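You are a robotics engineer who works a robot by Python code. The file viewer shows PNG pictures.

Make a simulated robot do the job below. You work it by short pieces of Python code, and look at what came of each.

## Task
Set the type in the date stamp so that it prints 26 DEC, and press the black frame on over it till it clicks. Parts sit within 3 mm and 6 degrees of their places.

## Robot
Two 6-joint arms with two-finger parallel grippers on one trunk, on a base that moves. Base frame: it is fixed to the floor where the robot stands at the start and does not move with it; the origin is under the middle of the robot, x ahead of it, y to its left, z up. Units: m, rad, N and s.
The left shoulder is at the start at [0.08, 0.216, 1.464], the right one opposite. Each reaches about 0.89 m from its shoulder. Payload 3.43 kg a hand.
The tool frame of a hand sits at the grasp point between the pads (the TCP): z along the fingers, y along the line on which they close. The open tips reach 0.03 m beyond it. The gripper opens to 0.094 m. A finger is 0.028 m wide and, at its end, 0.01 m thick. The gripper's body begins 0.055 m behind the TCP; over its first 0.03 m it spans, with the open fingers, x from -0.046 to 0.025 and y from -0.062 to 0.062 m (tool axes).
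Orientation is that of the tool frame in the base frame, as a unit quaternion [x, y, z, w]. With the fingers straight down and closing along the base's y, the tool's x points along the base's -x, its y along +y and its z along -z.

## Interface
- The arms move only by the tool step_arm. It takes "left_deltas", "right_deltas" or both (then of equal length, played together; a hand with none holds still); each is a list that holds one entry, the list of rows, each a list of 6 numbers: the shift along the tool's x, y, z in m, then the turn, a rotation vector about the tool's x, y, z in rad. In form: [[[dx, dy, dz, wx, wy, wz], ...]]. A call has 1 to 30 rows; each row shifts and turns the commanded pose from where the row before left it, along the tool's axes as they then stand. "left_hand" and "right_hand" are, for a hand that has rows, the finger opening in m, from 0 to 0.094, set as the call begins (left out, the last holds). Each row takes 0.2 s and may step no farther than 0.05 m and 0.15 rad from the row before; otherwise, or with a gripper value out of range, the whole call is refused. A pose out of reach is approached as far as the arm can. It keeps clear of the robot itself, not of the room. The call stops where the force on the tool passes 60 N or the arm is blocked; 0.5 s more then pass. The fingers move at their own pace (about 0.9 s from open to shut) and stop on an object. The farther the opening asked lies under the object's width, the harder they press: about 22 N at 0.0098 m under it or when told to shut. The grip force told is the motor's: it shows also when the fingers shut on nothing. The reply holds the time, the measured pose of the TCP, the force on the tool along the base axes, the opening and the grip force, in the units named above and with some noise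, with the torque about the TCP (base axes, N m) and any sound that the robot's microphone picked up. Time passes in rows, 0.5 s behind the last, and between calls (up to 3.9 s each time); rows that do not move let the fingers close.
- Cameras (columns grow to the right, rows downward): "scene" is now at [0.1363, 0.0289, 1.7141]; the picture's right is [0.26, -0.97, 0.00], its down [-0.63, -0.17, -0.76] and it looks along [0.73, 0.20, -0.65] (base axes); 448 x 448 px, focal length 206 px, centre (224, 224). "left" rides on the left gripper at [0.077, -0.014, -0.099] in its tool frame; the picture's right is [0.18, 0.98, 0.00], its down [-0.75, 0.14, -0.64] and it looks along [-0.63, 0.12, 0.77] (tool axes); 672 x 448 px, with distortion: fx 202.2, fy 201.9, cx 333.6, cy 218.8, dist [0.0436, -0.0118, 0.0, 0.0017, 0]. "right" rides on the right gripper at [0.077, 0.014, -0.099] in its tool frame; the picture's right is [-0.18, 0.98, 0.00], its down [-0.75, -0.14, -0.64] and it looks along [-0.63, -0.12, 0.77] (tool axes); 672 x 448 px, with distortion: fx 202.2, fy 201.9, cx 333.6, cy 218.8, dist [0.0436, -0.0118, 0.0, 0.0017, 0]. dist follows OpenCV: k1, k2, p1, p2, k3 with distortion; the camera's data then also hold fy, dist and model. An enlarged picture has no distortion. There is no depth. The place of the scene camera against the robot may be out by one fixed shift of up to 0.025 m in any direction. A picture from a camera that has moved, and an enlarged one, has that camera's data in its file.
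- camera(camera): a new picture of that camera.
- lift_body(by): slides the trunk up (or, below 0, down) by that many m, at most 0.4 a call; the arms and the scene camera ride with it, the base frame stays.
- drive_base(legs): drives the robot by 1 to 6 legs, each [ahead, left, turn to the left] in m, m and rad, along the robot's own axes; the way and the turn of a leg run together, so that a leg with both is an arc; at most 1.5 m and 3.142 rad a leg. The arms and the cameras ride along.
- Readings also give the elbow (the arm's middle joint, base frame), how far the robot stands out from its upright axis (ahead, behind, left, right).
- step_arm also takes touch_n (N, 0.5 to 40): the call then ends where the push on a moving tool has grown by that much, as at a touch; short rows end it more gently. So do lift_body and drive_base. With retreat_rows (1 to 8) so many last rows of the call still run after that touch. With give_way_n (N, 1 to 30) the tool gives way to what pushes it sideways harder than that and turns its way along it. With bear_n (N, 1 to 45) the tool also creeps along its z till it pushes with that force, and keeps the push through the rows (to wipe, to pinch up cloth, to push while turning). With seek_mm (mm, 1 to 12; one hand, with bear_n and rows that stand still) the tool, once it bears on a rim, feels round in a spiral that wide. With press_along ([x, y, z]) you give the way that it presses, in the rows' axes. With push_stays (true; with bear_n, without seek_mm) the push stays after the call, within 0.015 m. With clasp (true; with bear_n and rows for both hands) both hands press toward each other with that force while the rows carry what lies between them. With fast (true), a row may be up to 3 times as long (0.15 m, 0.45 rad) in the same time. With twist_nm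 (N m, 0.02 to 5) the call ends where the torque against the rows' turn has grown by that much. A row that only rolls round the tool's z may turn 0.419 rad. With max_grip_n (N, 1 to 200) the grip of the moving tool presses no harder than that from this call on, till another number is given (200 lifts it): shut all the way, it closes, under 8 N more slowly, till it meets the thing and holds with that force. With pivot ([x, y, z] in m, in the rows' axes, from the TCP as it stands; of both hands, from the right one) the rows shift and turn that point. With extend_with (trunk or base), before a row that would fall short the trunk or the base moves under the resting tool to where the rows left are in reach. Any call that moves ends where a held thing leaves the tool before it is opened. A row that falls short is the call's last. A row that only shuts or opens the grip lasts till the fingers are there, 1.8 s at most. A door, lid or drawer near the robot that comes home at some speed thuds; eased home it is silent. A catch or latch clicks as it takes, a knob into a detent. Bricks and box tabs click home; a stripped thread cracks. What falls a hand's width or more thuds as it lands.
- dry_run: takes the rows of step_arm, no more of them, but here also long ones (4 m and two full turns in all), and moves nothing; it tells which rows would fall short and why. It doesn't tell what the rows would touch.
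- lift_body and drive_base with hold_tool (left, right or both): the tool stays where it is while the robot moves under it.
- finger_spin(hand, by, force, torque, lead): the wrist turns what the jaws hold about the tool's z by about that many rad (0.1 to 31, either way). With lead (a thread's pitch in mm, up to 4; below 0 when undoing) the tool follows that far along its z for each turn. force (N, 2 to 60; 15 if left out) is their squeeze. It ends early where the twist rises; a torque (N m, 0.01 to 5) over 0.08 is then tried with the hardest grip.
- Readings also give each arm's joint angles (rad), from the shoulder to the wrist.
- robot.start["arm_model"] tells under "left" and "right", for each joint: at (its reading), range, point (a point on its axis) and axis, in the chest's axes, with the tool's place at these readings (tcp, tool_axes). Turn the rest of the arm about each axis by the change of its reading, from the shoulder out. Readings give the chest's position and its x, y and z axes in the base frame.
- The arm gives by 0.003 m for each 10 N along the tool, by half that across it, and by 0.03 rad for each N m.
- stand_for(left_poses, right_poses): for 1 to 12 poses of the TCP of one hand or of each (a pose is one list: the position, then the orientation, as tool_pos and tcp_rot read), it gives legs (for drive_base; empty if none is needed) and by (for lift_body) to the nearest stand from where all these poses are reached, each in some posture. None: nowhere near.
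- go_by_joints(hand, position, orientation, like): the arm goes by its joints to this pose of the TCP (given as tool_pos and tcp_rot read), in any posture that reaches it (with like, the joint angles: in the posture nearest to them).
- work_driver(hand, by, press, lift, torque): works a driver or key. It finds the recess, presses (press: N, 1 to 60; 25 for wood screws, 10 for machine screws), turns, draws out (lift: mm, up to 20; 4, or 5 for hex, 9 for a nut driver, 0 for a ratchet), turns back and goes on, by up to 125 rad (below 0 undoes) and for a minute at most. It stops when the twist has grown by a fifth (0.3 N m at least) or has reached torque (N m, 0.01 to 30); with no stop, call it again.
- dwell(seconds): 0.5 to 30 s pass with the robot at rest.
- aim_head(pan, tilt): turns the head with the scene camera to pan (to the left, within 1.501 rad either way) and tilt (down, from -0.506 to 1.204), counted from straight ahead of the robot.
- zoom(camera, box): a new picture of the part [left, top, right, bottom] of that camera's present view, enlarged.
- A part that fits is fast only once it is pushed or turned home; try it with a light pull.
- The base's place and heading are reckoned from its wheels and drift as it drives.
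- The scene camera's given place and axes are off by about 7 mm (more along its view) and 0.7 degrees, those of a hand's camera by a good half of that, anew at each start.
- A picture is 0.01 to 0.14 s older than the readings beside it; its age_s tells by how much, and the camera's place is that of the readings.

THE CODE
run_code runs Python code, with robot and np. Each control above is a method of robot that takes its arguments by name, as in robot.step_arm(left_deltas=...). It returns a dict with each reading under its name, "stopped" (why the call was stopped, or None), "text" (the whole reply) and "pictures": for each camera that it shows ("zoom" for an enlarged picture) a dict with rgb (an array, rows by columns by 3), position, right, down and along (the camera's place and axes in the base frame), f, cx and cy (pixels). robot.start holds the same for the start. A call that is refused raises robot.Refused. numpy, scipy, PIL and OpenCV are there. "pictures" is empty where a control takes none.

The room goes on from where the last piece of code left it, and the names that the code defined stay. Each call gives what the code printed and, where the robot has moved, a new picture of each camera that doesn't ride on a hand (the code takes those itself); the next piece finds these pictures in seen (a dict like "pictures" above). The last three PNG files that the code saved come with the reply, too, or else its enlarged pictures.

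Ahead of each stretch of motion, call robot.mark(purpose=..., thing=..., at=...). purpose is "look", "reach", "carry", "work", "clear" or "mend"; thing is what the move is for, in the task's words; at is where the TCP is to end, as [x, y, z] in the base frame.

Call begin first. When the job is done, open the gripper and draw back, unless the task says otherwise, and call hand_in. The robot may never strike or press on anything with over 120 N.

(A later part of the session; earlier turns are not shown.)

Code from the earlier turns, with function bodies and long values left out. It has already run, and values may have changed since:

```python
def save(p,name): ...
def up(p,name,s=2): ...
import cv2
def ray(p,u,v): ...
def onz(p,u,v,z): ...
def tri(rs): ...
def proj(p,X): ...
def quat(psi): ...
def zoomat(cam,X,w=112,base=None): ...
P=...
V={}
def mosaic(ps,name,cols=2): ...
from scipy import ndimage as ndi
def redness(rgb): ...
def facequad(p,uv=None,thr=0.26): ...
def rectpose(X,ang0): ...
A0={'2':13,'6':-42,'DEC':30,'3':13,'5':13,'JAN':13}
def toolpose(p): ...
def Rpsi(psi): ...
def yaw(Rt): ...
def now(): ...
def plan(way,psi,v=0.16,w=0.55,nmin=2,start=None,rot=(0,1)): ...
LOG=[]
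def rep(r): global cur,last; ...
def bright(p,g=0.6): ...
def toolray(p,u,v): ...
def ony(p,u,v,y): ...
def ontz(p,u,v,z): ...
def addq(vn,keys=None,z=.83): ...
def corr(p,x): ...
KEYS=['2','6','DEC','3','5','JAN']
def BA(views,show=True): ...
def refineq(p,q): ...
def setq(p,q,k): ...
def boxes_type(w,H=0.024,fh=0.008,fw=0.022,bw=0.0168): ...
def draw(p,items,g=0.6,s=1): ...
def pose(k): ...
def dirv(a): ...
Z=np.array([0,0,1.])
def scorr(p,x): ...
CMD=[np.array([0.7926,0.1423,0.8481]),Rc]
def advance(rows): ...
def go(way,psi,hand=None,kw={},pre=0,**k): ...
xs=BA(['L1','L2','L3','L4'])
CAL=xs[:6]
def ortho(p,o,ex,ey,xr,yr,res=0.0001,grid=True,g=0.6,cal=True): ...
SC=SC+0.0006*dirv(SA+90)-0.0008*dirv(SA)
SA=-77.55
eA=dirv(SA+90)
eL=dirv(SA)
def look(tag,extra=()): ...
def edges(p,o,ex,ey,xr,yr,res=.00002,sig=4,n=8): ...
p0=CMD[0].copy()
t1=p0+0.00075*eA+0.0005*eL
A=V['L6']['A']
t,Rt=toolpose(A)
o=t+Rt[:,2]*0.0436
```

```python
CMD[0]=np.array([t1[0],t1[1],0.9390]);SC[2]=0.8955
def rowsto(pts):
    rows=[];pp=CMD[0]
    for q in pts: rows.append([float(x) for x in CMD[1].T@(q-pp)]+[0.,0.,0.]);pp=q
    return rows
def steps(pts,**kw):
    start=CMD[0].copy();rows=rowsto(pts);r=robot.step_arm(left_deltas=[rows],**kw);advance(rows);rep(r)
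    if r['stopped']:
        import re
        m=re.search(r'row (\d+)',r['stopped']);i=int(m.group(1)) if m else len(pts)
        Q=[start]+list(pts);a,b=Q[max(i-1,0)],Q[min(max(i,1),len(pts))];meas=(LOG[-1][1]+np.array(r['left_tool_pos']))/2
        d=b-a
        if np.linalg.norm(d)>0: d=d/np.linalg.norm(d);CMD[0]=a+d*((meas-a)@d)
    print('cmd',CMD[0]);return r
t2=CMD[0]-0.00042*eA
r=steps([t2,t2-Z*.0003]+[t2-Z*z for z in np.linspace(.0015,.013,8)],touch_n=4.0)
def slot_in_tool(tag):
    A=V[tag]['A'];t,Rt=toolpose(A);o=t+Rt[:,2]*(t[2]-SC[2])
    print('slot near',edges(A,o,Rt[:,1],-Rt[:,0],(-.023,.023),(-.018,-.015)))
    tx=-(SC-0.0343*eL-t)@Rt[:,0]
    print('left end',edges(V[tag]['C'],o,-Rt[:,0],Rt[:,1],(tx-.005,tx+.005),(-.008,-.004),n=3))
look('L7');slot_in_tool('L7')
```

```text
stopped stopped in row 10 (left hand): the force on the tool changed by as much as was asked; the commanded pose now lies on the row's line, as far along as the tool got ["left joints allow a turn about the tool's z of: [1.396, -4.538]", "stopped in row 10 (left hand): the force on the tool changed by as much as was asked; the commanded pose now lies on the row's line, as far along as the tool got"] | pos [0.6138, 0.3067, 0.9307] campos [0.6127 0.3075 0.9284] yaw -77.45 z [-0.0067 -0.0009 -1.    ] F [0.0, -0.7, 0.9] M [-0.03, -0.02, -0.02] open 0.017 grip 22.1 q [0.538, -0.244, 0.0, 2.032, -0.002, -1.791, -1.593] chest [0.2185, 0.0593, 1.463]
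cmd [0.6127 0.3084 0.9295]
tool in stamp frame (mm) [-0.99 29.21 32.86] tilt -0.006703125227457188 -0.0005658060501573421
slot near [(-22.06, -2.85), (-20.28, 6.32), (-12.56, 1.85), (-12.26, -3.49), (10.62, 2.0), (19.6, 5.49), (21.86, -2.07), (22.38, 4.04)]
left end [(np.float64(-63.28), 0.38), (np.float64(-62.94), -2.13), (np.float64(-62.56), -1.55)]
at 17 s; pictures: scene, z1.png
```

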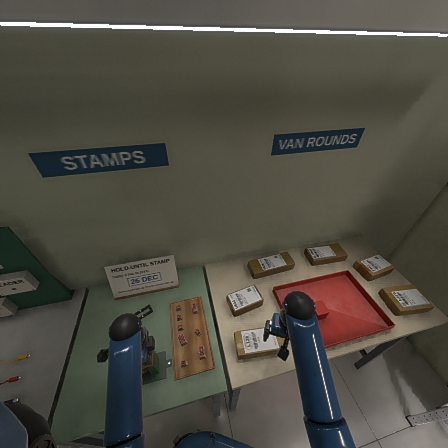

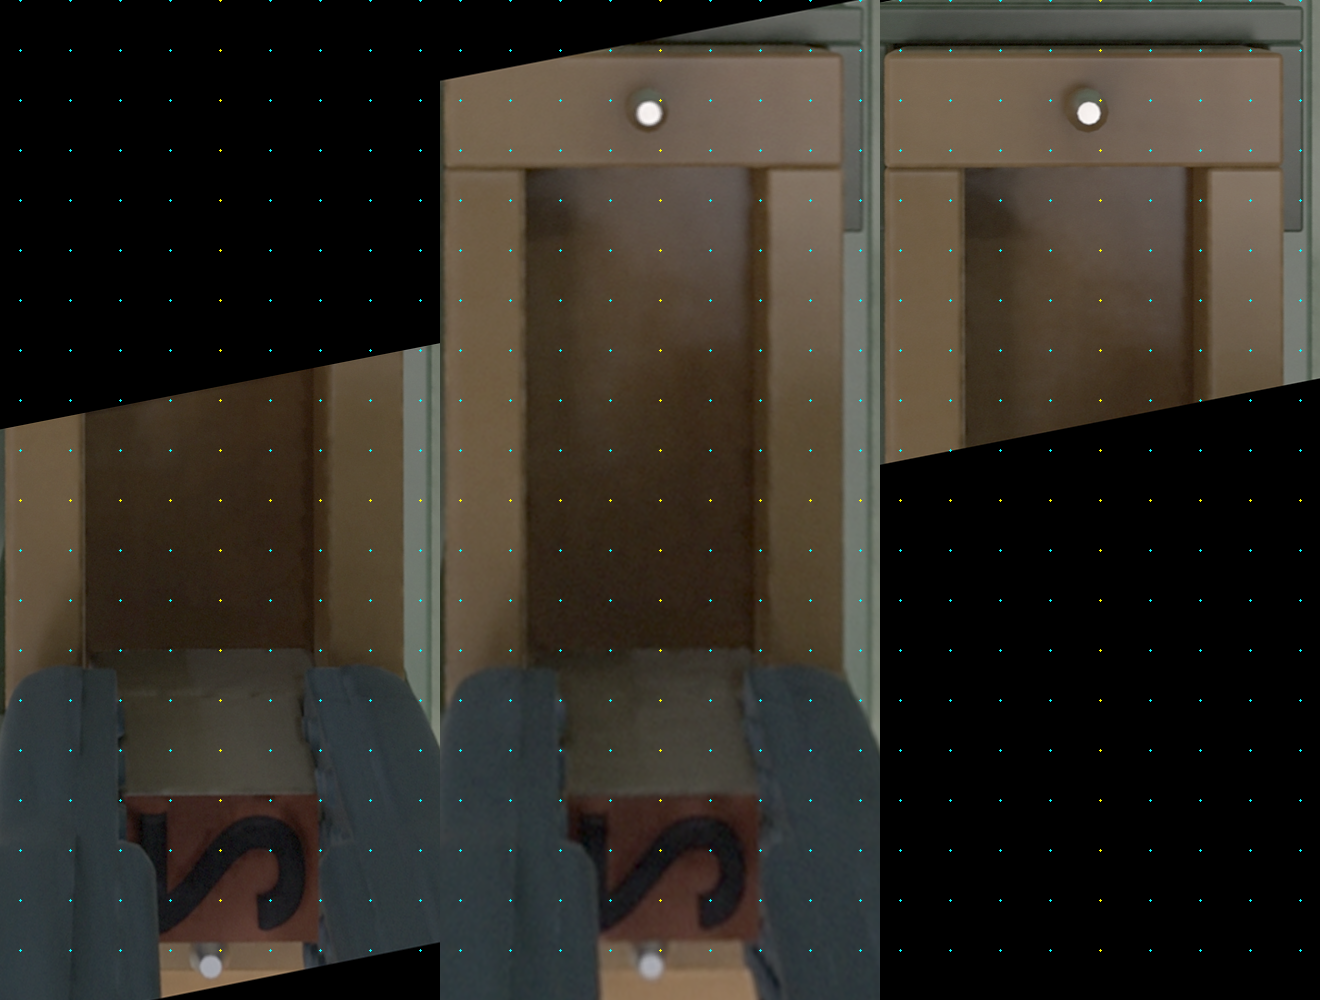

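```python
p0=CMD[0]+Z*0.0003
r=steps([p0+eL*s for s in np.linspace(.0005,.003,6)],touch_n=2.5)
look('L8');slot_in_tool('L8')
def piece_in_tool(tag,w=0.013,xc=0.0023,z=0.0177):
    A=V[tag]['A'];t,Rt=toolpose(A)
    print('top x',edges(A,t+Rt[:,2]*z,-Rt[:,0],Rt[:,1],(-xc-w/2-.002,-xc-w/2+.0013),(-.003,.003),n=2),'bottom x',edges(A,t+Rt[:,2]*(z+.0255),-Rt[:,0],Rt[:,1],(-xc-w/2-.003,-xc-w/2+.002),(-.003,.003),n=2))
for tg in ('L5','L6','L7','L8'): piece_in_tool(tg)
```

```text
stopped None ["left joints allow a turn about the tool's z of: [1.396, -4.538]"] | pos [0.6148, 0.305, 0.9301] campos [0.6126 0.3077 0.9298] yaw -77.45 z [-0.0032 -0.0004 -1.    ] F [-1.3, 0.9, 0.4] M [0.02, -0.04, -0.02] open 0.017 grip 21.5 q [0.529, -0.248, 0.0, 2.033, -0.002, -1.791, -1.585] chest [0.2184, 0.0594, 1.4631]
cmd [0.6134 0.3054 0.9298]
tool in stamp frame (mm) [-1.11 29.03 34.33] tilt -0.0032444183386363488 -0.00030094217724973806
slot near [(-21.7, -2.79), (-19.86, 5.76), (-12.44, -1.05), (-12.08, 1.67), (-11.8, -3.47), (11.3, 1.69), (20.44, 5.16), (22.66, -1.92)]
left end [(np.float64(-65.25), 0.29), (np.float64(-64.91), -2.17), (np.float64(-64.53), -1.79)]
top x [(-9.06, 0.64), (-8.74, -3.99)] bottom x [(-10.3, 0.33), (-9.22, -1.15)]
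top x [(-9.08, 0.53), (-8.74, -4.15)] bottom x [(-10.26, -0.18), (-9.3, 2.87)]
top x [(-9.08, 0.81), (-8.74, -3.79)] bottom x [(-10.14, 0.22), (-9.32, 1.54)]
top x [(-9.08, 0.73), (-8.74, -4.0)] bottom x [(-9.3, 1.31), (-7.76, 0.17)]
at 18 s; pictures: scene, z1.png
```

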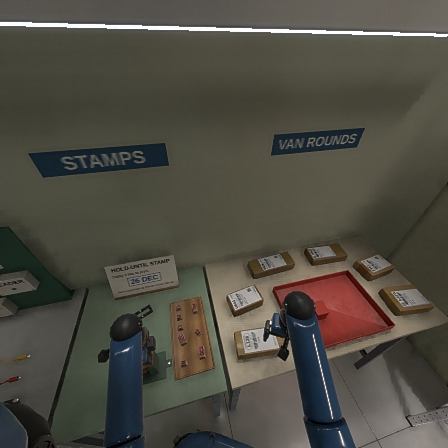

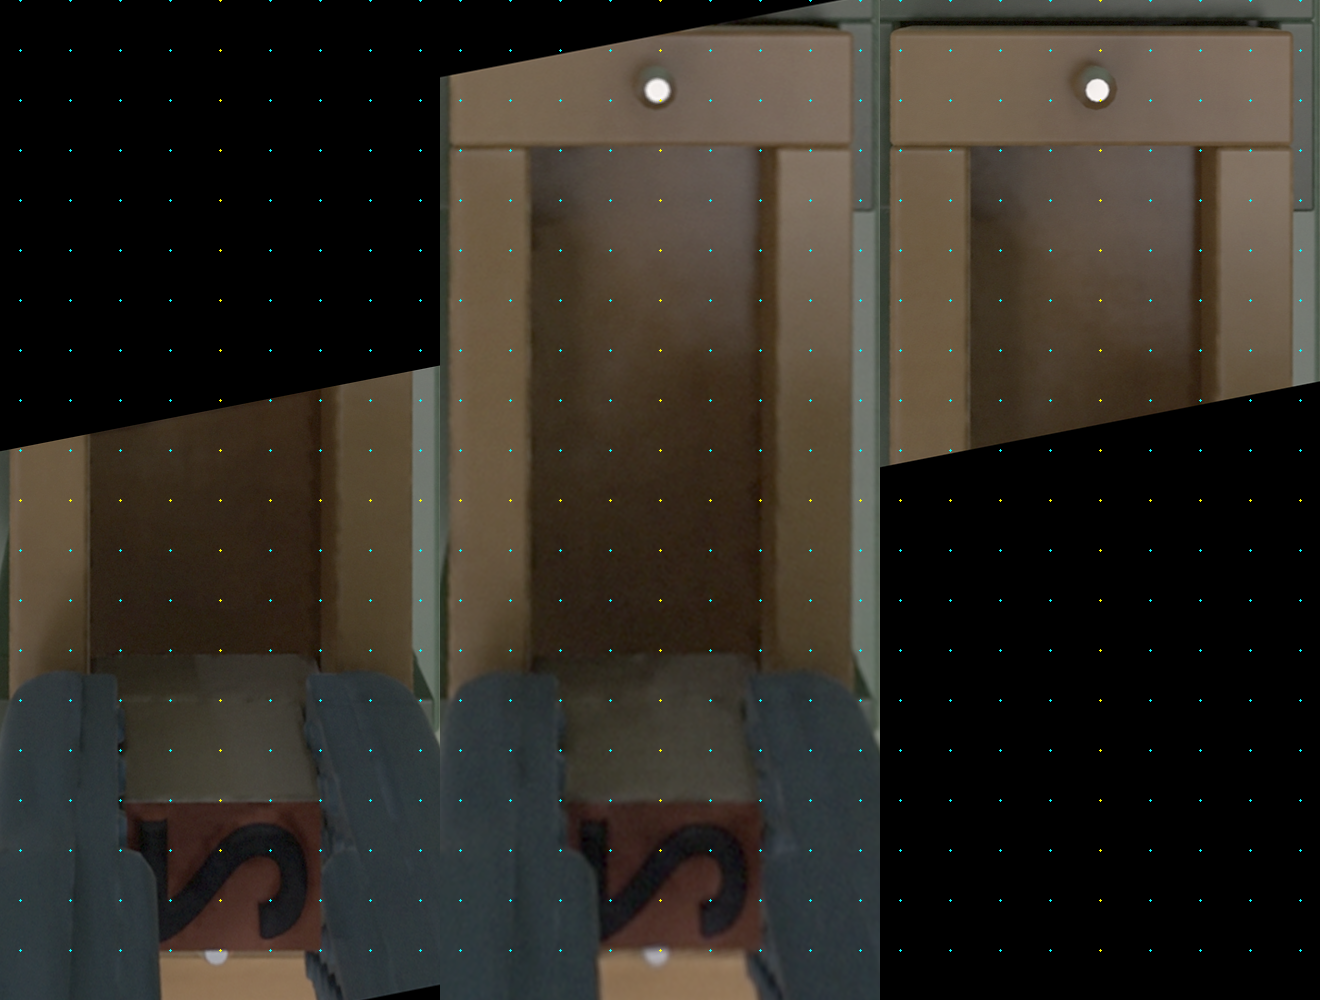

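```python
def dots(p):
    g=p['rgb'].astype(float);m=(g[...,0]>g[...,1]+0.5)&(g.sum(2)>200)
    lab,n=ndi.label(ndi.binary_opening(m,iterations=2));out=[]
    for i in range(1,n+1):
        yy,xx=np.nonzero(lab==i)
        if 150<len(xx)<6000: out.append((xx.mean()+.5,yy.mean()+.5,len(xx)))
    return out
d1=sorted(dots(V['L1']['frame']));d4=sorted(dots(V['L4']['frame']));print(d1,d4)
D=[tri([ray(corr(V['L1']['frame'],CAL),*a[:2]),ray(corr(V['L4']['frame'],CAL),*b[:2])]) for a,b in zip(d1,d4)];print(D)
FC=(D[0][0]+D[1][0])/2;FA=-53.6
mosaic([ortho(V[k]['frame'],FC,dirv(FA+90),dirv(FA),(-.028,.028),(-.052,.052),g=.45) for k in ('L1','L4')],'z1.png')
zs3=zoomat('scene',SC+0.03*eL+Z*.01,w=36);up(zs3,'z2.png')
```

```text
[(np.float64(300.0815450643777), np.float64(187.46995708154506), 466), (np.float64(366.4284009546539), np.float64(273.6431980906921), 419)] [(np.float64(269.42946058091286), np.float64(235.6058091286307), 482), (np.float64(397.22038834951456), np.float64(208.20291262135922), 515)]
[(array([0.8042, 0.3969, 0.8095]), [8.896213114052133e-05, 8.896213114055525e-05]), (array([0.8277, 0.4144, 0.8098]), [0.00013140609054890974, 0.00013140609054905137])]
at 18 s; pictures: z1.png, z2.png
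```

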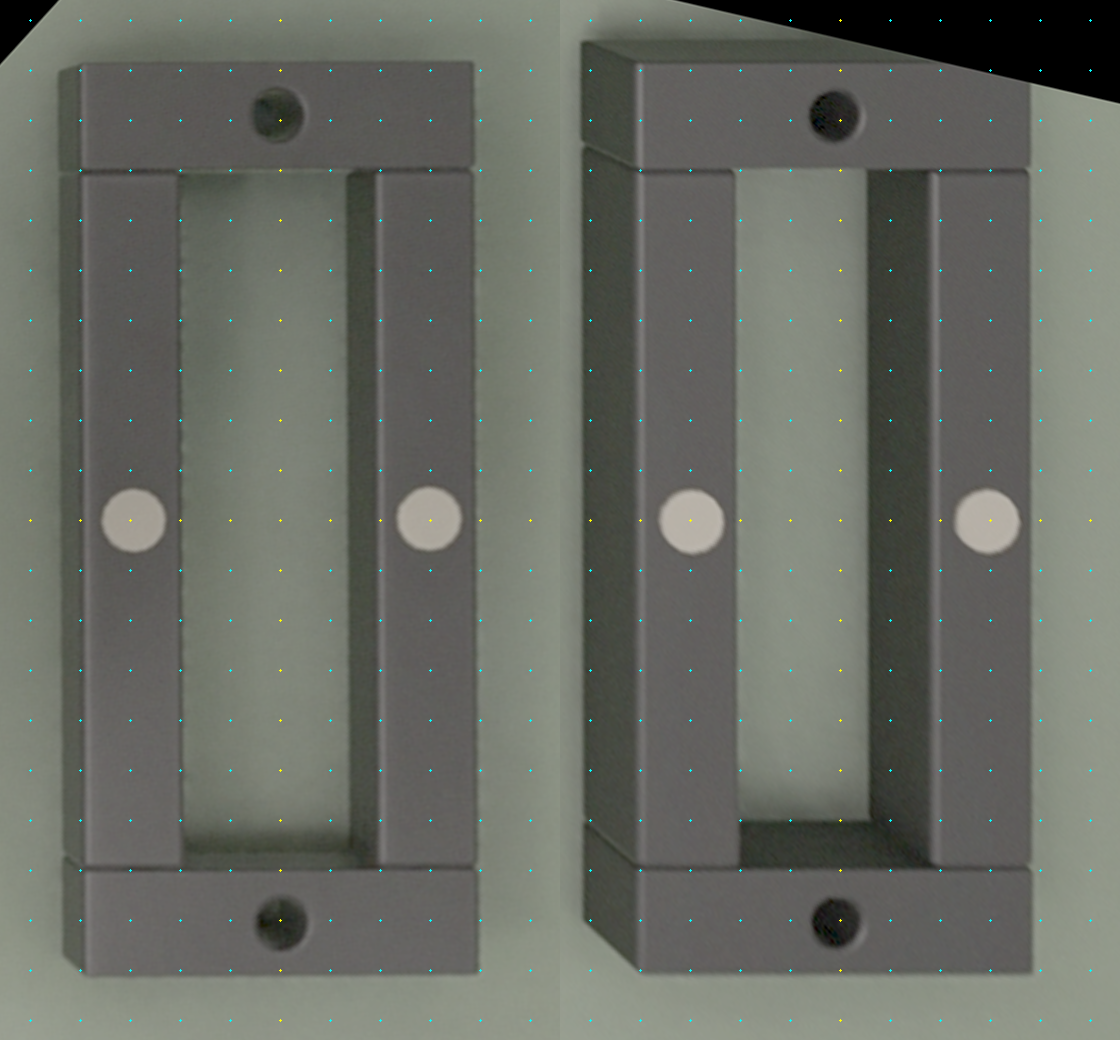

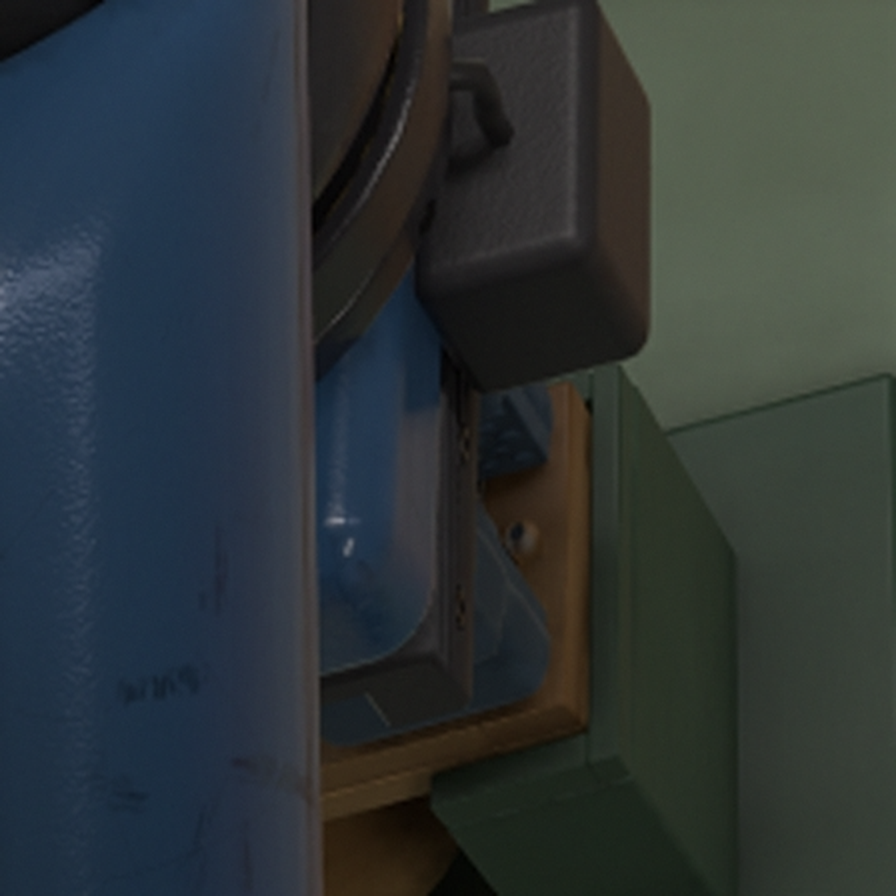

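```python
PL2=CMD[0].copy()
c,a=pose('6');g=c+0.0023*dirv(a)+Z*(0.03-0.0125+0.0005)
robot.mark(purpose='clear',thing='type 2',at=(PL2+Z*0.03).tolist())
r=rep(robot.step_arm(left_deltas=[[[0.]*6]],left_hand=0.034))
O2=zoomat('left',CMD[0]-Z*0.03,base=cur)
assert r['left_opening']>0.028
robot.mark(purpose='reach',thing='type 6',at=g.tolist())
r=go([PL2+Z*0.03,PL2+[0.025,-0.035,0.045],g+Z*0.09,g+Z*0.022],a,rot=(0.2,0.9))
V['L9']={'6':zoomat('left',P['6'],base=cur),'DEC':zoomat('left',P['DEC'],w=170,base=cur),'3':zoomat('left',P['3'],w=140,base=cur)}
def autoq(tag):
    for k,p in V[tag].items():
        if k not in KEYS: continue
        c,a=pose(k);w=xs[9] if len(k)==3 else xs[8]
        q=proj(corr(p,CAL),[c+sx*dirv(a)*w/2+sy*dirv(a+90)*xs[7]/2 for sx,sy in ((1,1),(1,-1),(-1,-1),(-1,1))])
        d=p['rgb'].astype(np.float32);d=d[...,0]-d[...,1]-(d[...,1]-d[...,2]);best=None
        m=np.zeros(d.shape,np.uint8);cv2.fillPoly(m,[np.round(q-.5).astype(np.int32)],1)
        inn=m-cv2.erode(m,np.ones((7,7)));out=cv2.dilate(m,np.ones((7,7)))-m;yi,xi=np.nonzero(inn);yo,xo=np.nonzero(out)
        dp=np.pad(d,20,mode='edge')
        for dx in range(-18,19):
            for dy in range(-18,19):
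                s=dp[yi+dy+20,xi+dx+20].mean()-dp[yo+dy+20,xo+dx+20].mean()
                if best is None or s>best[0]: best=(s,dx,dy)
        p['q']=refineq(p,q+best[1:]);X=np.array([onz(corr(p,CAL),*u,xs[6]) for u in p['q']]);o=rectpose(X,np.radians(A0[k]));p['sg']=o[5]
        t,Rt=toolpose(p);print(k,best[1:],o[0],np.round(o[1:5],4),'rel',o[0]-t,'tool',Rt.T@(o[0]-t));p['rel']=o[0]-t
autoq('L9')
zs4=zoomat('scene',SC,w=45)
mosaic([bright(O2),bright(V['L9']['6']),bright(V['L9']['DEC']),zs4],'z1.png')
```

```text
stopped None ["left joints allow a turn about the tool's z of: [1.396, -4.538]"] | pos [0.615, 0.3049, 0.9297] campos [0.6128 0.3076 0.9294] yaw -77.45 z [-0.0036 -0.0005 -1.    ] F [-1.2, -0.2, 0.1] M [0.03, -0.01, 0.01] open 0.0341 grip 0.1 q [0.529, -0.248, 0.0, 2.032, -0.002, -1.789, -1.585] chest [0.2186, 0.0594, 1.463]
stopped None ["left joints allow a turn about the tool's z of: [2.443, -3.491]"] | pos [0.7323, 0.1493, 0.8689] campos [0.7325 0.15   0.8697] yaw -43.77 z [ 0.0012 -0.0024 -1.    ] F [-0.2, -0.8, 0.2] M [-0.01, -0.03, 0.01] open 0.0341 grip 0.1 q [0.049, 0.089, 0.0, 1.501, 0.003, -1.588, -0.517] chest [0.2185, 0.0594, 1.4631]
cmd [0.73   0.1489 0.87  ]
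6 (10, -4) [0.7286 0.1519 0.83  ] [-43.7068 -43.7262   0.0129   0.0168] rel [-0.0039  0.0019 -0.0397] tool [ 0.0042 -0.0013  0.0397]
DEC (9, -1) [0.7032 0.2101 0.83  ] [30.5876 30.5929  0.0388  0.0169] rel [-0.0294  0.0601 -0.0397] tool [0.0629 0.0231 0.0395]
3 (7, -2) [0.748  0.2244 0.83  ] [13.4203 13.2223  0.0129  0.0169] rel [ 0.0155  0.0744 -0.0397] tool [0.0404 0.0645 0.0395]
at 22 s; pictures: scene, z1.png
```

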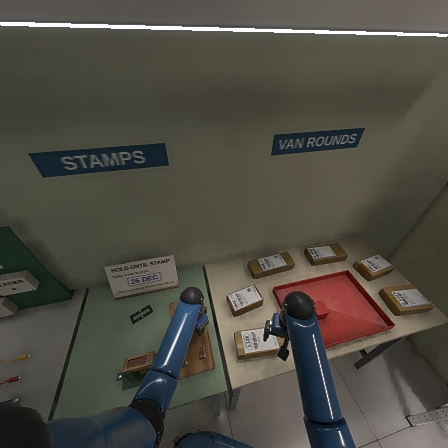

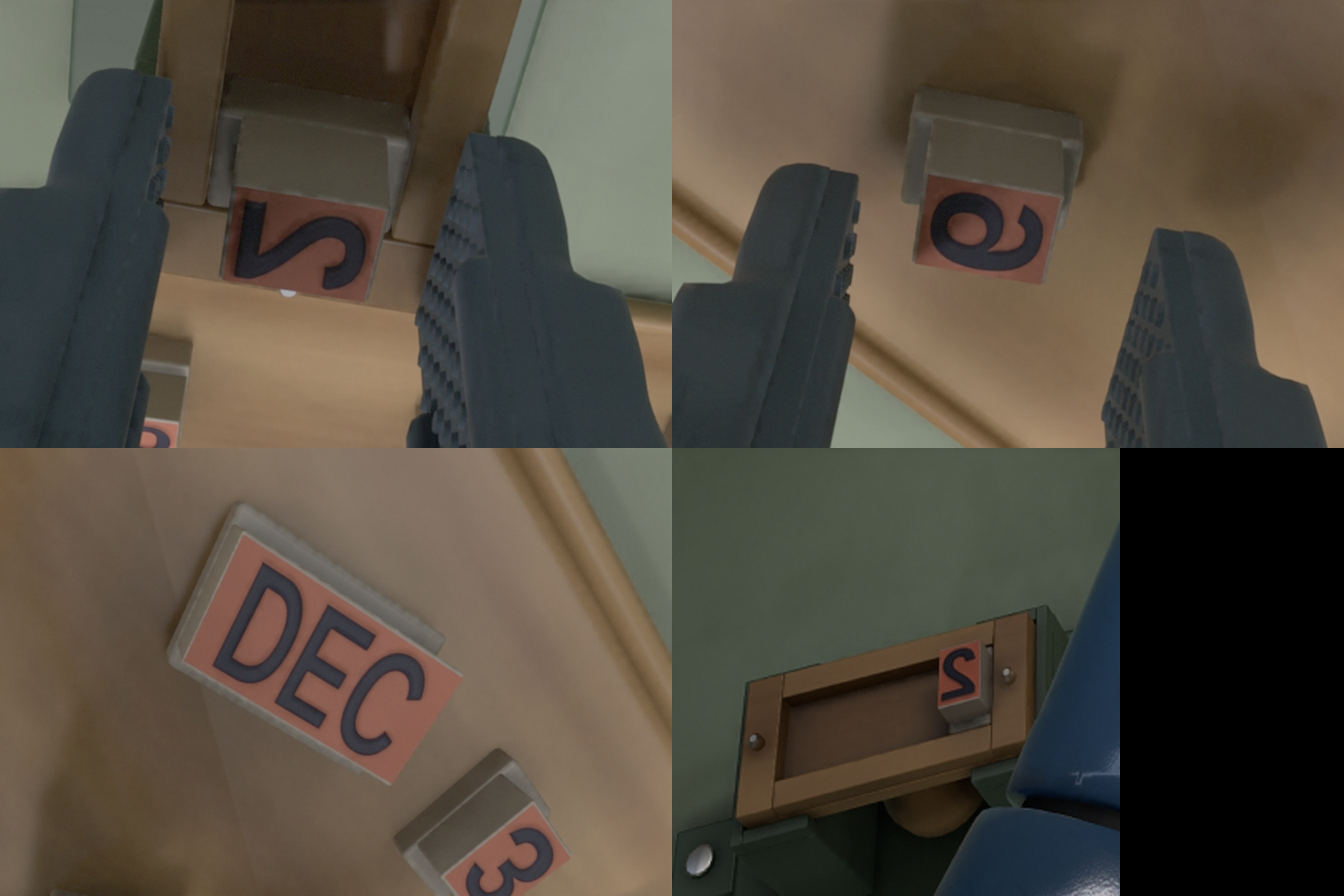

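```python
g=CMD[0]+V['L9']['6']['rel']+0.0023*dirv(a)+Z*0.0177
r=go([g+Z*0.011,g],a,v=0.05)
V['L10']={'6':zoomat('left',P['6'],base=cur)};autoq('L10')
t,Rt=toolpose(cur);off=Rt.T@V['L10']['6']['rel']
if abs(off[1])<0.001:
    r=rep(robot.step_arm(left_deltas=[[[0.]*6]],left_hand=0.006))
    V['L11']={'A':zoomat('left',P['6'],base=cur)};piece_in_tool('L11',xc=off[0],z=off[2])
    t,Rt=toolpose(O2)
    mosaic([bright(V['L11']['A']),ortho(O2,t+Rt[:,2]*0.0342,Rt[:,1],-Rt[:,0],(-.022,.022),(-.014,.014),res=.000065,g=.45)],'z1.png')
up(zs4,'z2.png')
```

```text
stopped None ["left joints allow a turn about the tool's z of: [2.443, -3.491]"] | pos [0.7286, 0.1489, 0.8482] campos [0.7283 0.1498 0.8485] yaw -43.80 z [ 0.0006 -0.0053 -1.    ] F [0.7, -0.7, 0.1] M [0.01, -0.03, -0.03] open 0.0341 grip 0.1 q [0.045, 0.086, 0.0, 1.435, 0.003, -1.52, -0.515] chest [0.2186, 0.0593, 1.4631]
cmd [0.7277 0.1492 0.848 ]
6 (8, -1) [0.7287 0.1514 0.83  ] [-43.7919 -43.5472   0.013    0.017 ] rel [ 0.0005  0.0016 -0.0185] tool [0.0008 0.0016 0.0185]
at 23 s; pictures: scene, z2.png
```

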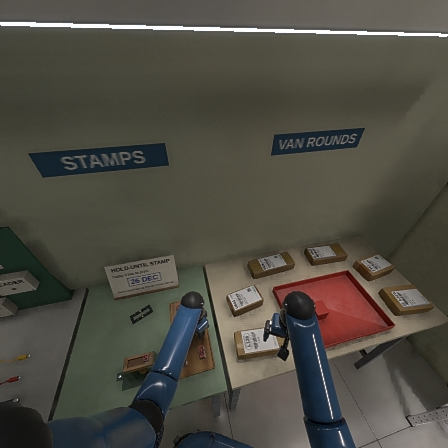

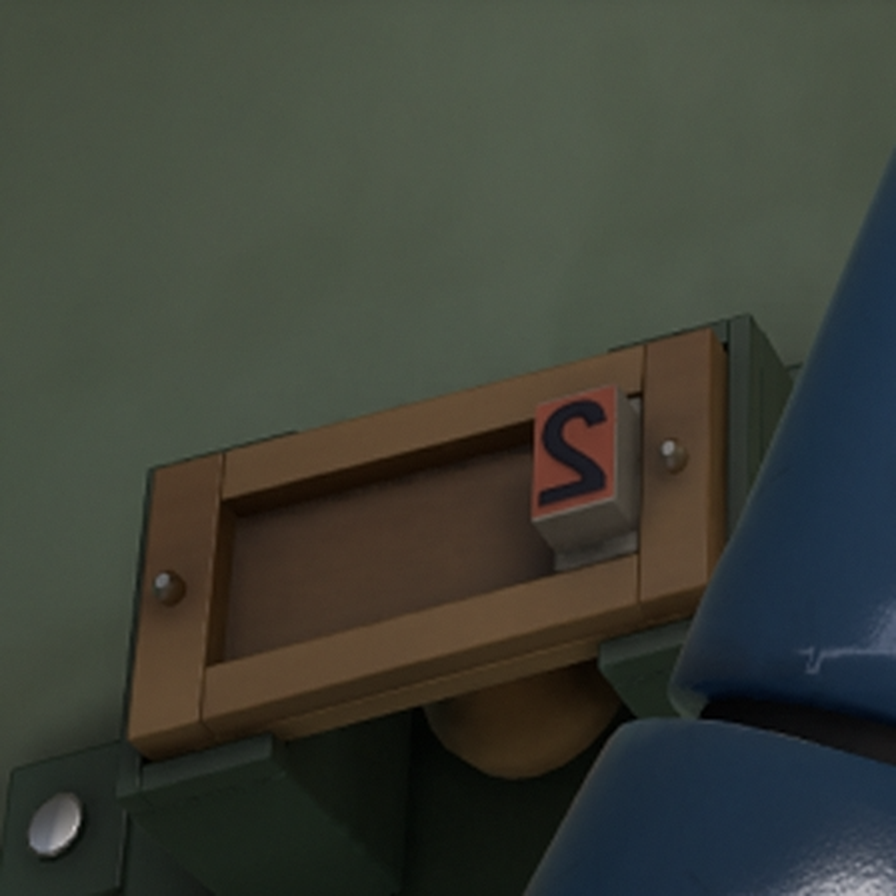

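```python
r=rep(robot.step_arm(left_deltas=[[[0.]*6]],left_hand=0.006))
V['L11']={'A':zoomat('left',P['6'],base=cur)};piece_in_tool('L11',xc=off[0],z=off[2])
A=V['L11']['A'];t,Rt=toolpose(A)
i2=ortho(A,t+Rt[:,2]*0.0185,Rt[:,1],-Rt[:,0],(-.022,.022),(-.018,.010),res=.000065,g=.45)
t,Rt=toolpose(O2)
mosaic([bright(A),i2,ortho(O2,t+Rt[:,2]*0.0342,Rt[:,1],-Rt[:,0],(-.022,.022),(-.014,.014),res=.000065,g=.45),bright(zoomat('right',P['6'],w=120))],'z1.png')
```

```text
stopped None ["left joints allow a turn about the tool's z of: [2.443, -3.491]"] | pos [0.7288, 0.1489, 0.848] campos [0.7285 0.1498 0.8483] yaw -43.80 z [ 0.0006 -0.0053 -1.    ] F [-0.3, -0.2, 0.0] M [0.01, 0.0, 0.0] open 0.0167 grip 22.3 q [0.045, 0.087, 0.0, 1.433, 0.003, -1.518, -0.515] chest [0.2185, 0.0593, 1.4631]
top x [(np.float64(-8.14), 1.05), (np.float64(-7.44), -3.95)] bottom x [(np.float64(-8.7), -0.35), (np.float64(-8.24), 0.83)]
at 24 s; pictures: scene, z1.png
```

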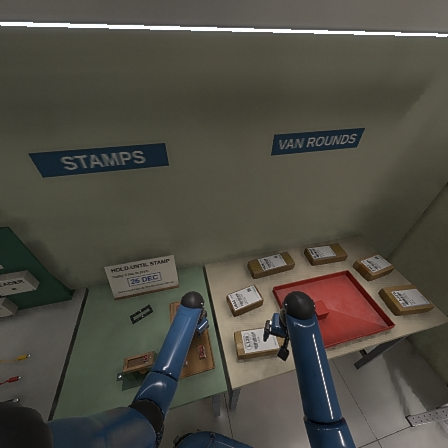

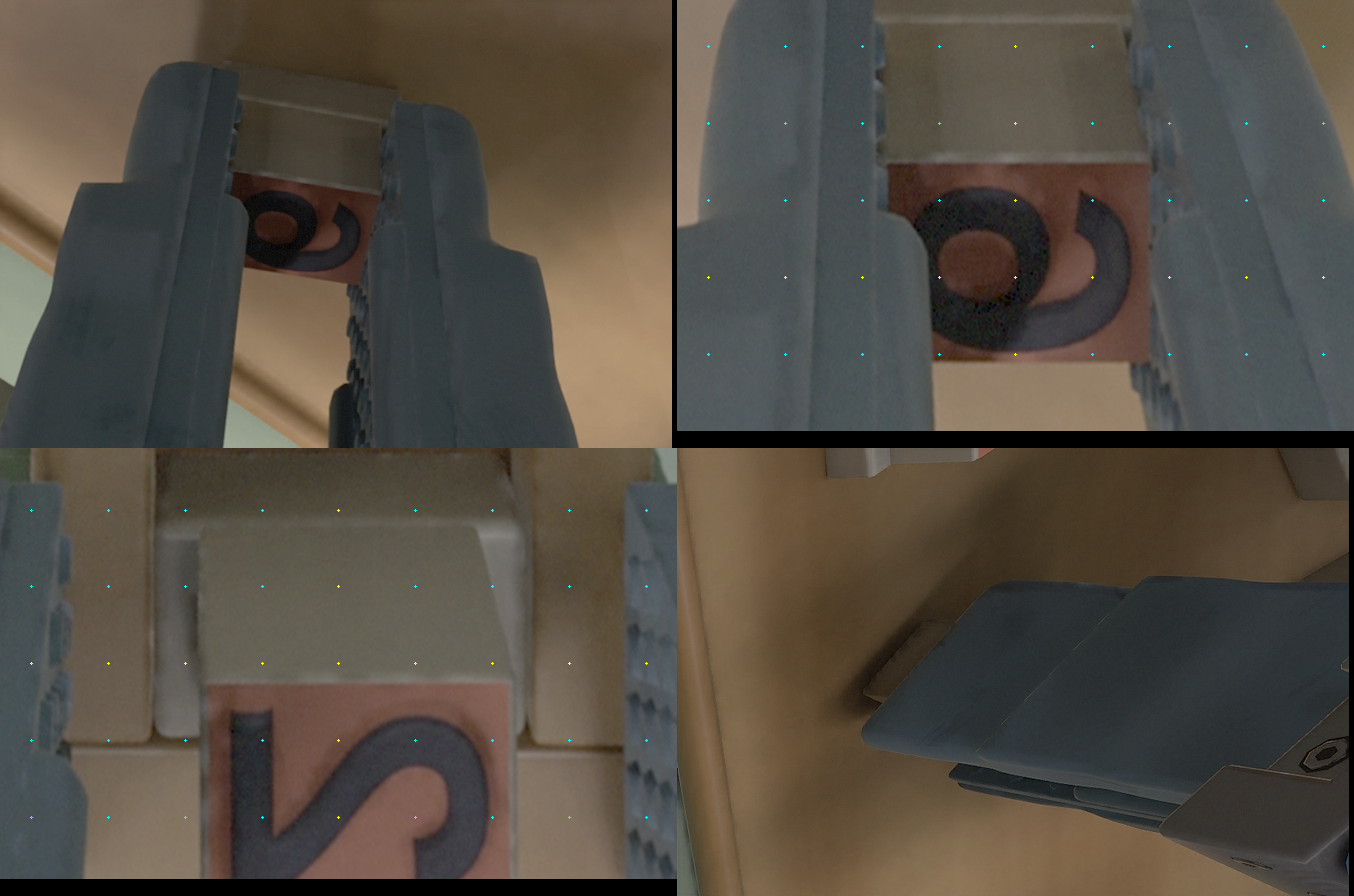

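```python
h=PL2-eL*0.0208;h[2]=0.9425
p0=CMD[0].copy()
robot.mark(purpose='carry',thing='type 6',at=(PL2-eL*0.015+Z*0.001).tolist())
r=go([p0+Z*0.05,p0+[-0.03,0.04,0.125],h+[0.004,0,0.035],h],SA,rot=(0.12,0.8))
def look2(tag,zb,front=-0.011,pic=True):
    A=zoomat('left',CMD[0]-Z*0.045+eL*(front+0.003),base=cur);C=zoomat('left',SC-0.033*eL,w=140,base=cur);V[tag]={'A':A,'C':C}
    t,Rt=toolpose(A);d=CMD[0][2]-SC[2]
    ex=Rt[:,1]-Z*Rt[2,1];ey=-(Rt[:,0]-Z*Rt[2,0]);b=t+Rt[:,2]*zb
    tx=(SC-0.0348*eL-t)@ey
    for it in range(3):
        o=np.r_[b[:2],t[2]-d]
        l=[e for e in edges(C,o,ex,ey,(-.0235,-.017),(tx+.003,tx+.007),n=3) if e[1]>0];l=max(l,key=lambda e:e[1])[0]
        rr=edges(C,o,ex,ey,(l/1000+.0393,l/1000+.0413),(tx+.007,tx+.011),n=3);rr=max(rr,key=lambda e:e[1])[0]
        d=(d+0.1015)*40.28/(rr-l)-0.1015
    o=np.r_[b[:2],t[2]-d]
    print('rim below TCP %.2f, gap %.2f; outer centre %.2f'%(d*1000,(d-zb)*1000,(l+rr)/2+0.12))
    print('near',edges(A,o,ex,ey,(-.023,.023),(front-.007,front-.004)))
    print('left end',edges(C,o,ey,ex,(tx-.004,tx+.004),(-.008,-.004),n=3))
    if pic: mosaic([ortho(A,o,ex,ey,(-.023,.023),(front-.02,front+.025),res=.00007,g=.45),ortho(C,o,ex,ey,(-.023,.023),(tx-.015,tx+.03),res=.00007,g=.45)],'z1.png')
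look2('L12',0.044);piece_in_tool('L12',xc=0.001,z=0.0185)
```

```text
stopped None ["left joints allow a turn about the tool's z of: [1.222, -4.538]"] | pos [0.6097, 0.3256, 0.9439] campos [0.6103 0.3264 0.9438] yaw -77.55 z [-0.0002 -0.0021 -1.    ] F [0.5, 0.6, 2.4] M [-0.03, 0.0, 0.02] open 0.0167 grip 21.9 q [0.607, -0.241, 0.0, 2.07, 0.002, -1.831, -1.665] chest [0.2184, 0.0593, 1.4632]
cmd [0.6089 0.3257 0.9425]
rim below TCP 49.02, gap 5.02; outer centre -0.20
near [(-20.48, 3.24), (-12.98, -1.95), (-12.68, 0.91), (-12.4, -4.04), (10.84, 1.16), (12.26, 1.06), (12.6, 0.72), (19.8, 3.76)]
left end [(np.float64(-44.9), 0.87), (np.float64(-44.5), -1.45), (np.float64(-44.12), -3.97)]
top x [(-7.78, 0.84), (-7.44, -3.8)] bottom x [(-8.22, 2.37), (-7.62, 0.17)]
at 26 s; pictures: scene, z1.png
```

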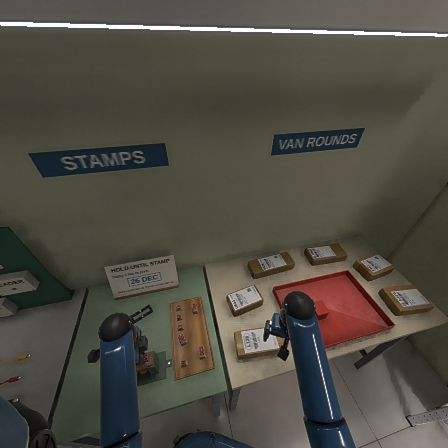

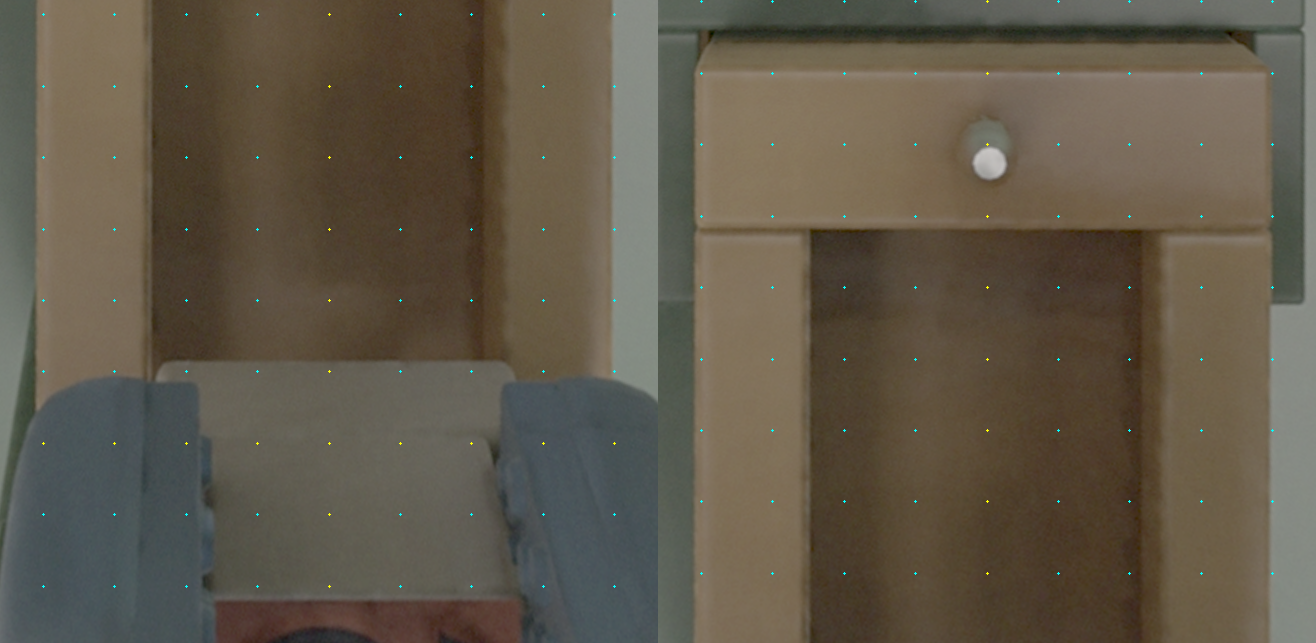

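```python
zs5=zoomat('scene',SC+0.025*eL+Z*.01,w=36)
B=zoomat('left',CMD[0]-Z*0.02+eL*0.008,w=150,base=cur)
mosaic([bright(zs5),bright(B,.45)],'z1.png')
```

```text
at 26 s; pictures: z1.png
```

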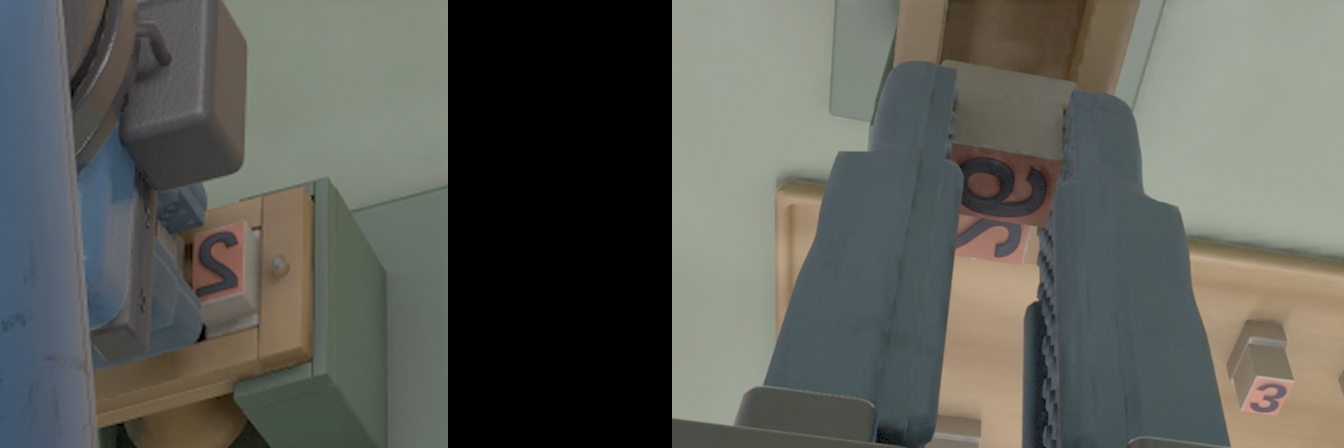

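```python
p0=CMD[0].copy();t2=p0-eL*0.0045-eA*0.0002
robot.mark(purpose='carry',thing='type 6',at=[float(t2[0]),float(t2[1]),0.9305])
r=steps([p0+Z*0.002-eL*0.0005,(p0+t2)/2+Z*0.0025,t2+Z*0.001,t2-Z*0.001])
look2('L13',0.044)
```

```text
stopped None ["left joints allow a turn about the tool's z of: [1.222, -4.538]"] | pos [0.6098, 0.3312, 0.9418] campos [0.6092 0.3322 0.9404] yaw -77.46 z [-0.0025 -0.001  -1.    ] F [1.1, -0.4, -0.1] M [0.04, -0.04, 0.0] open 0.0167 grip 21.7 q [0.627, -0.239, 0.0, 2.059, 0.002, -1.824, -1.684] chest [0.2186, 0.0594, 1.463]
cmd [0.6077 0.3301 0.9415]
rim below TCP 45.78, gap 1.78; outer centre -0.42
near [(-20.72, 3.12), (-13.24, -2.46), (-12.9, 0.83), (-12.64, -2.96), (10.58, 1.46), (12.06, 1.11), (19.58, 4.09), (22.88, -0.72)]
left end [(np.float64(-39.31), 0.59), (np.float64(-38.89), -1.54), (np.float64(-38.53), -3.41)]
at 28 s; pictures: scene, z1.png
```

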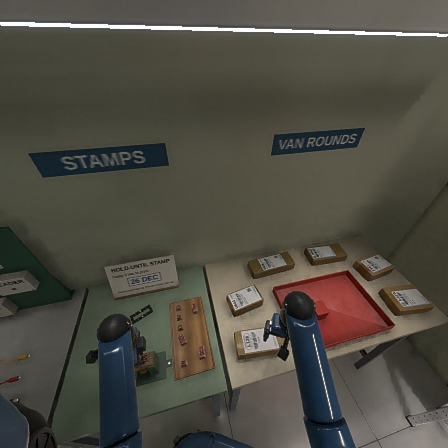

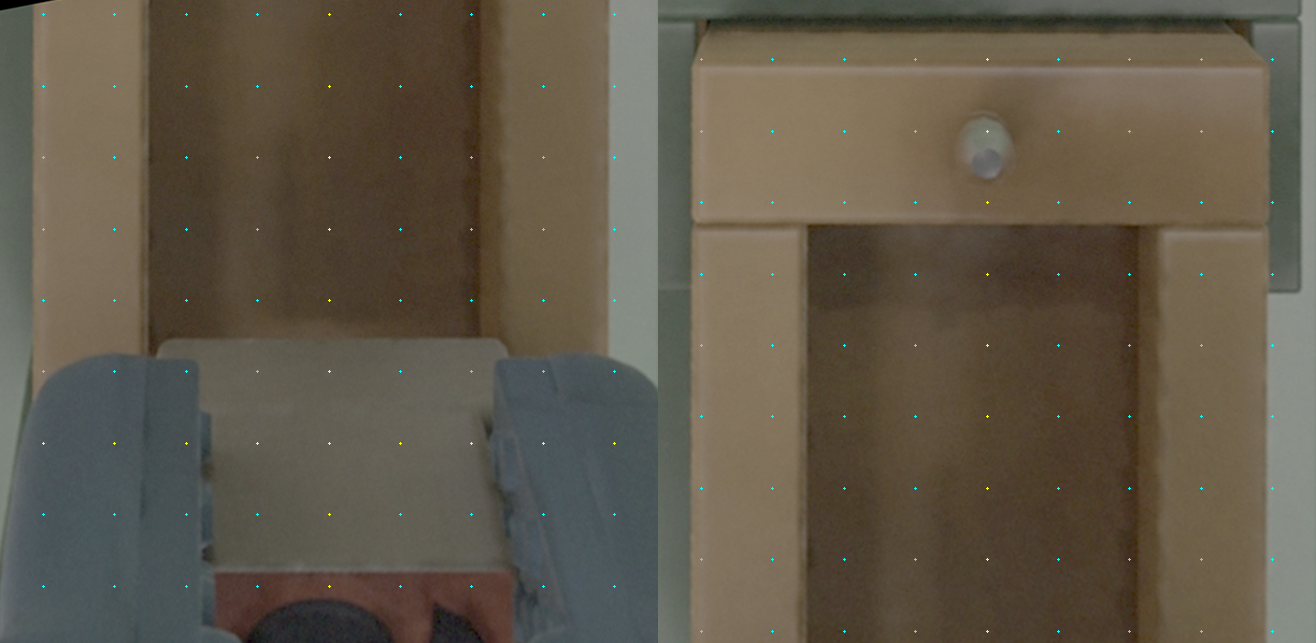

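```python
t2=CMD[0]-0.00045*eA
r=steps([t2-Z*.0004]+[t2-Z*z for z in np.linspace(.0015,.0145,9)],touch_n=4.0)
look2('L14',0.044);piece_in_tool('L14',xc=0.001,z=0.0185)
```

```text
stopped stopped in row 10 (left hand): the force on the tool changed by as much as was asked; the commanded pose now lies on the row's line, as far along as the tool got ["left joints allow a turn about the tool's z of: [1.222, -4.538]", "stopped in row 10 (left hand): the force on the tool changed by as much as was asked; the commanded pose now lies on the row's line, as far along as the tool got"] | pos [0.6083, 0.3312, 0.9316] campos [0.609  0.3308 0.9307] yaw -77.50 z [-0.0009 -0.0032 -1.    ] F [-0.8, -0.7, 1.6] M [-0.02, -0.02, 0.02] open 0.0167 grip 21.8 q [0.623, -0.243, 0.0, 2.032, 0.002, -1.792, -1.681] chest [0.2185, 0.0594, 1.463]
cmd [0.6073 0.33   0.9312]
rim below TCP 35.25, gap -8.75; outer centre -0.12
near [(-20.38, 3.12), (-12.92, -1.56), (-12.6, 1.81), (-12.3, -3.34), (10.78, 1.8), (19.9, 4.88), (22.24, -1.96), (22.78, 3.67)]
left end [(np.float64(-40.45), 0.59), (np.float64(-40.07), -1.54), (np.float64(-39.71), -4.13)]
top x [(-7.7, 1.04), (-7.38, -3.59)] bottom x [(-8.2, 0.97), (-7.92, -0.29)]
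at 30 s; pictures: scene, z1.png
```

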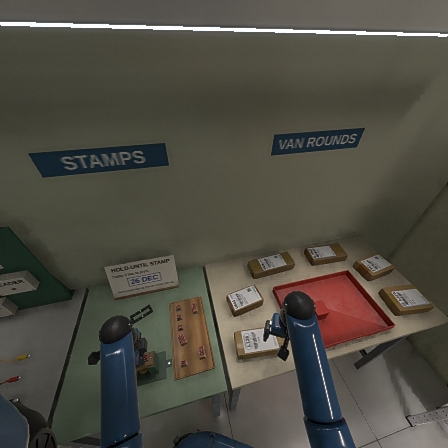

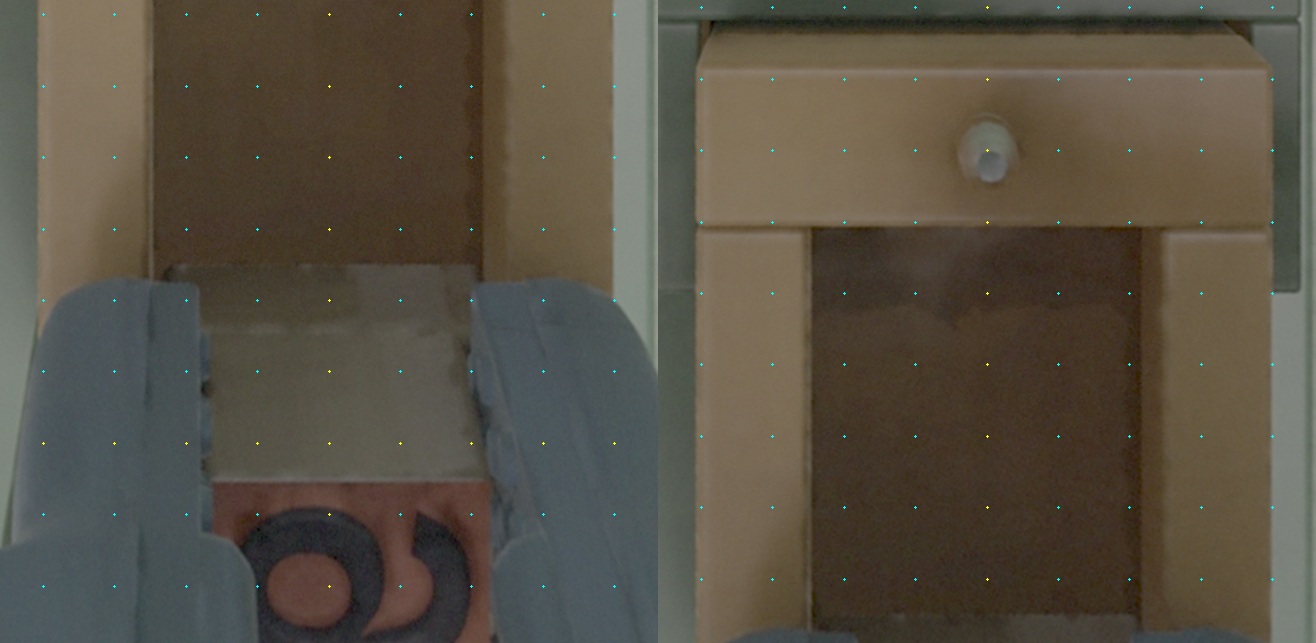

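```python
p0=CMD[0].copy();t3=p0-eL*0.0095
robot.mark(purpose='work',thing='type 6',at=(p0+eL*0.0005).tolist())
r=steps([p0,p0-eL*.002,p0-eL*.005,p0-eL*.008,t3],left_hand=0.025)
look2('L15',0.044)
A=zoomat('left',CMD[0]-Z*0.02+eL*0.012,base=cur);t,Rt=toolpose(A)
mosaic([ortho(A,t+Rt[:,2]*0.0188,Rt[:,1],-Rt[:,0],(-.022,.022),(-.018,.042),res=.00008,g=.45),bright(A)],'z2.png')
```

```text
stopped None ["left joints allow a turn about the tool's z of: [1.222, -4.712]"] | pos [0.6072, 0.3406, 0.9316] campos [0.6068 0.3401 0.9312] yaw -77.39 z [-0.0013 -0.0042 -1.    ] F [-0.2, -0.5, -0.4] M [0.0, -0.03, -0.01] open 0.0252 grip 0.1 q [0.66, -0.239, 0.0, 2.028, 0.002, -1.792, -1.717] chest [0.2185, 0.0594, 1.4631]
cmd [0.6052 0.3393 0.9312]
rim below TCP 35.18, gap -8.82; outer centre -0.24
near [(-20.5, 2.92), (-19.54, -1.23), (-12.44, -3.73), (10.64, 1.45), (12.12, 1.96), (19.74, 4.91), (22.1, -1.96), (22.64, 3.6)]
left end [(np.float64(-30.85), 0.41), (np.float64(-30.13), -2.43), (np.float64(-28.31), -0.21)]
at 32 s; pictures: scene, z1.png, z2.png
```

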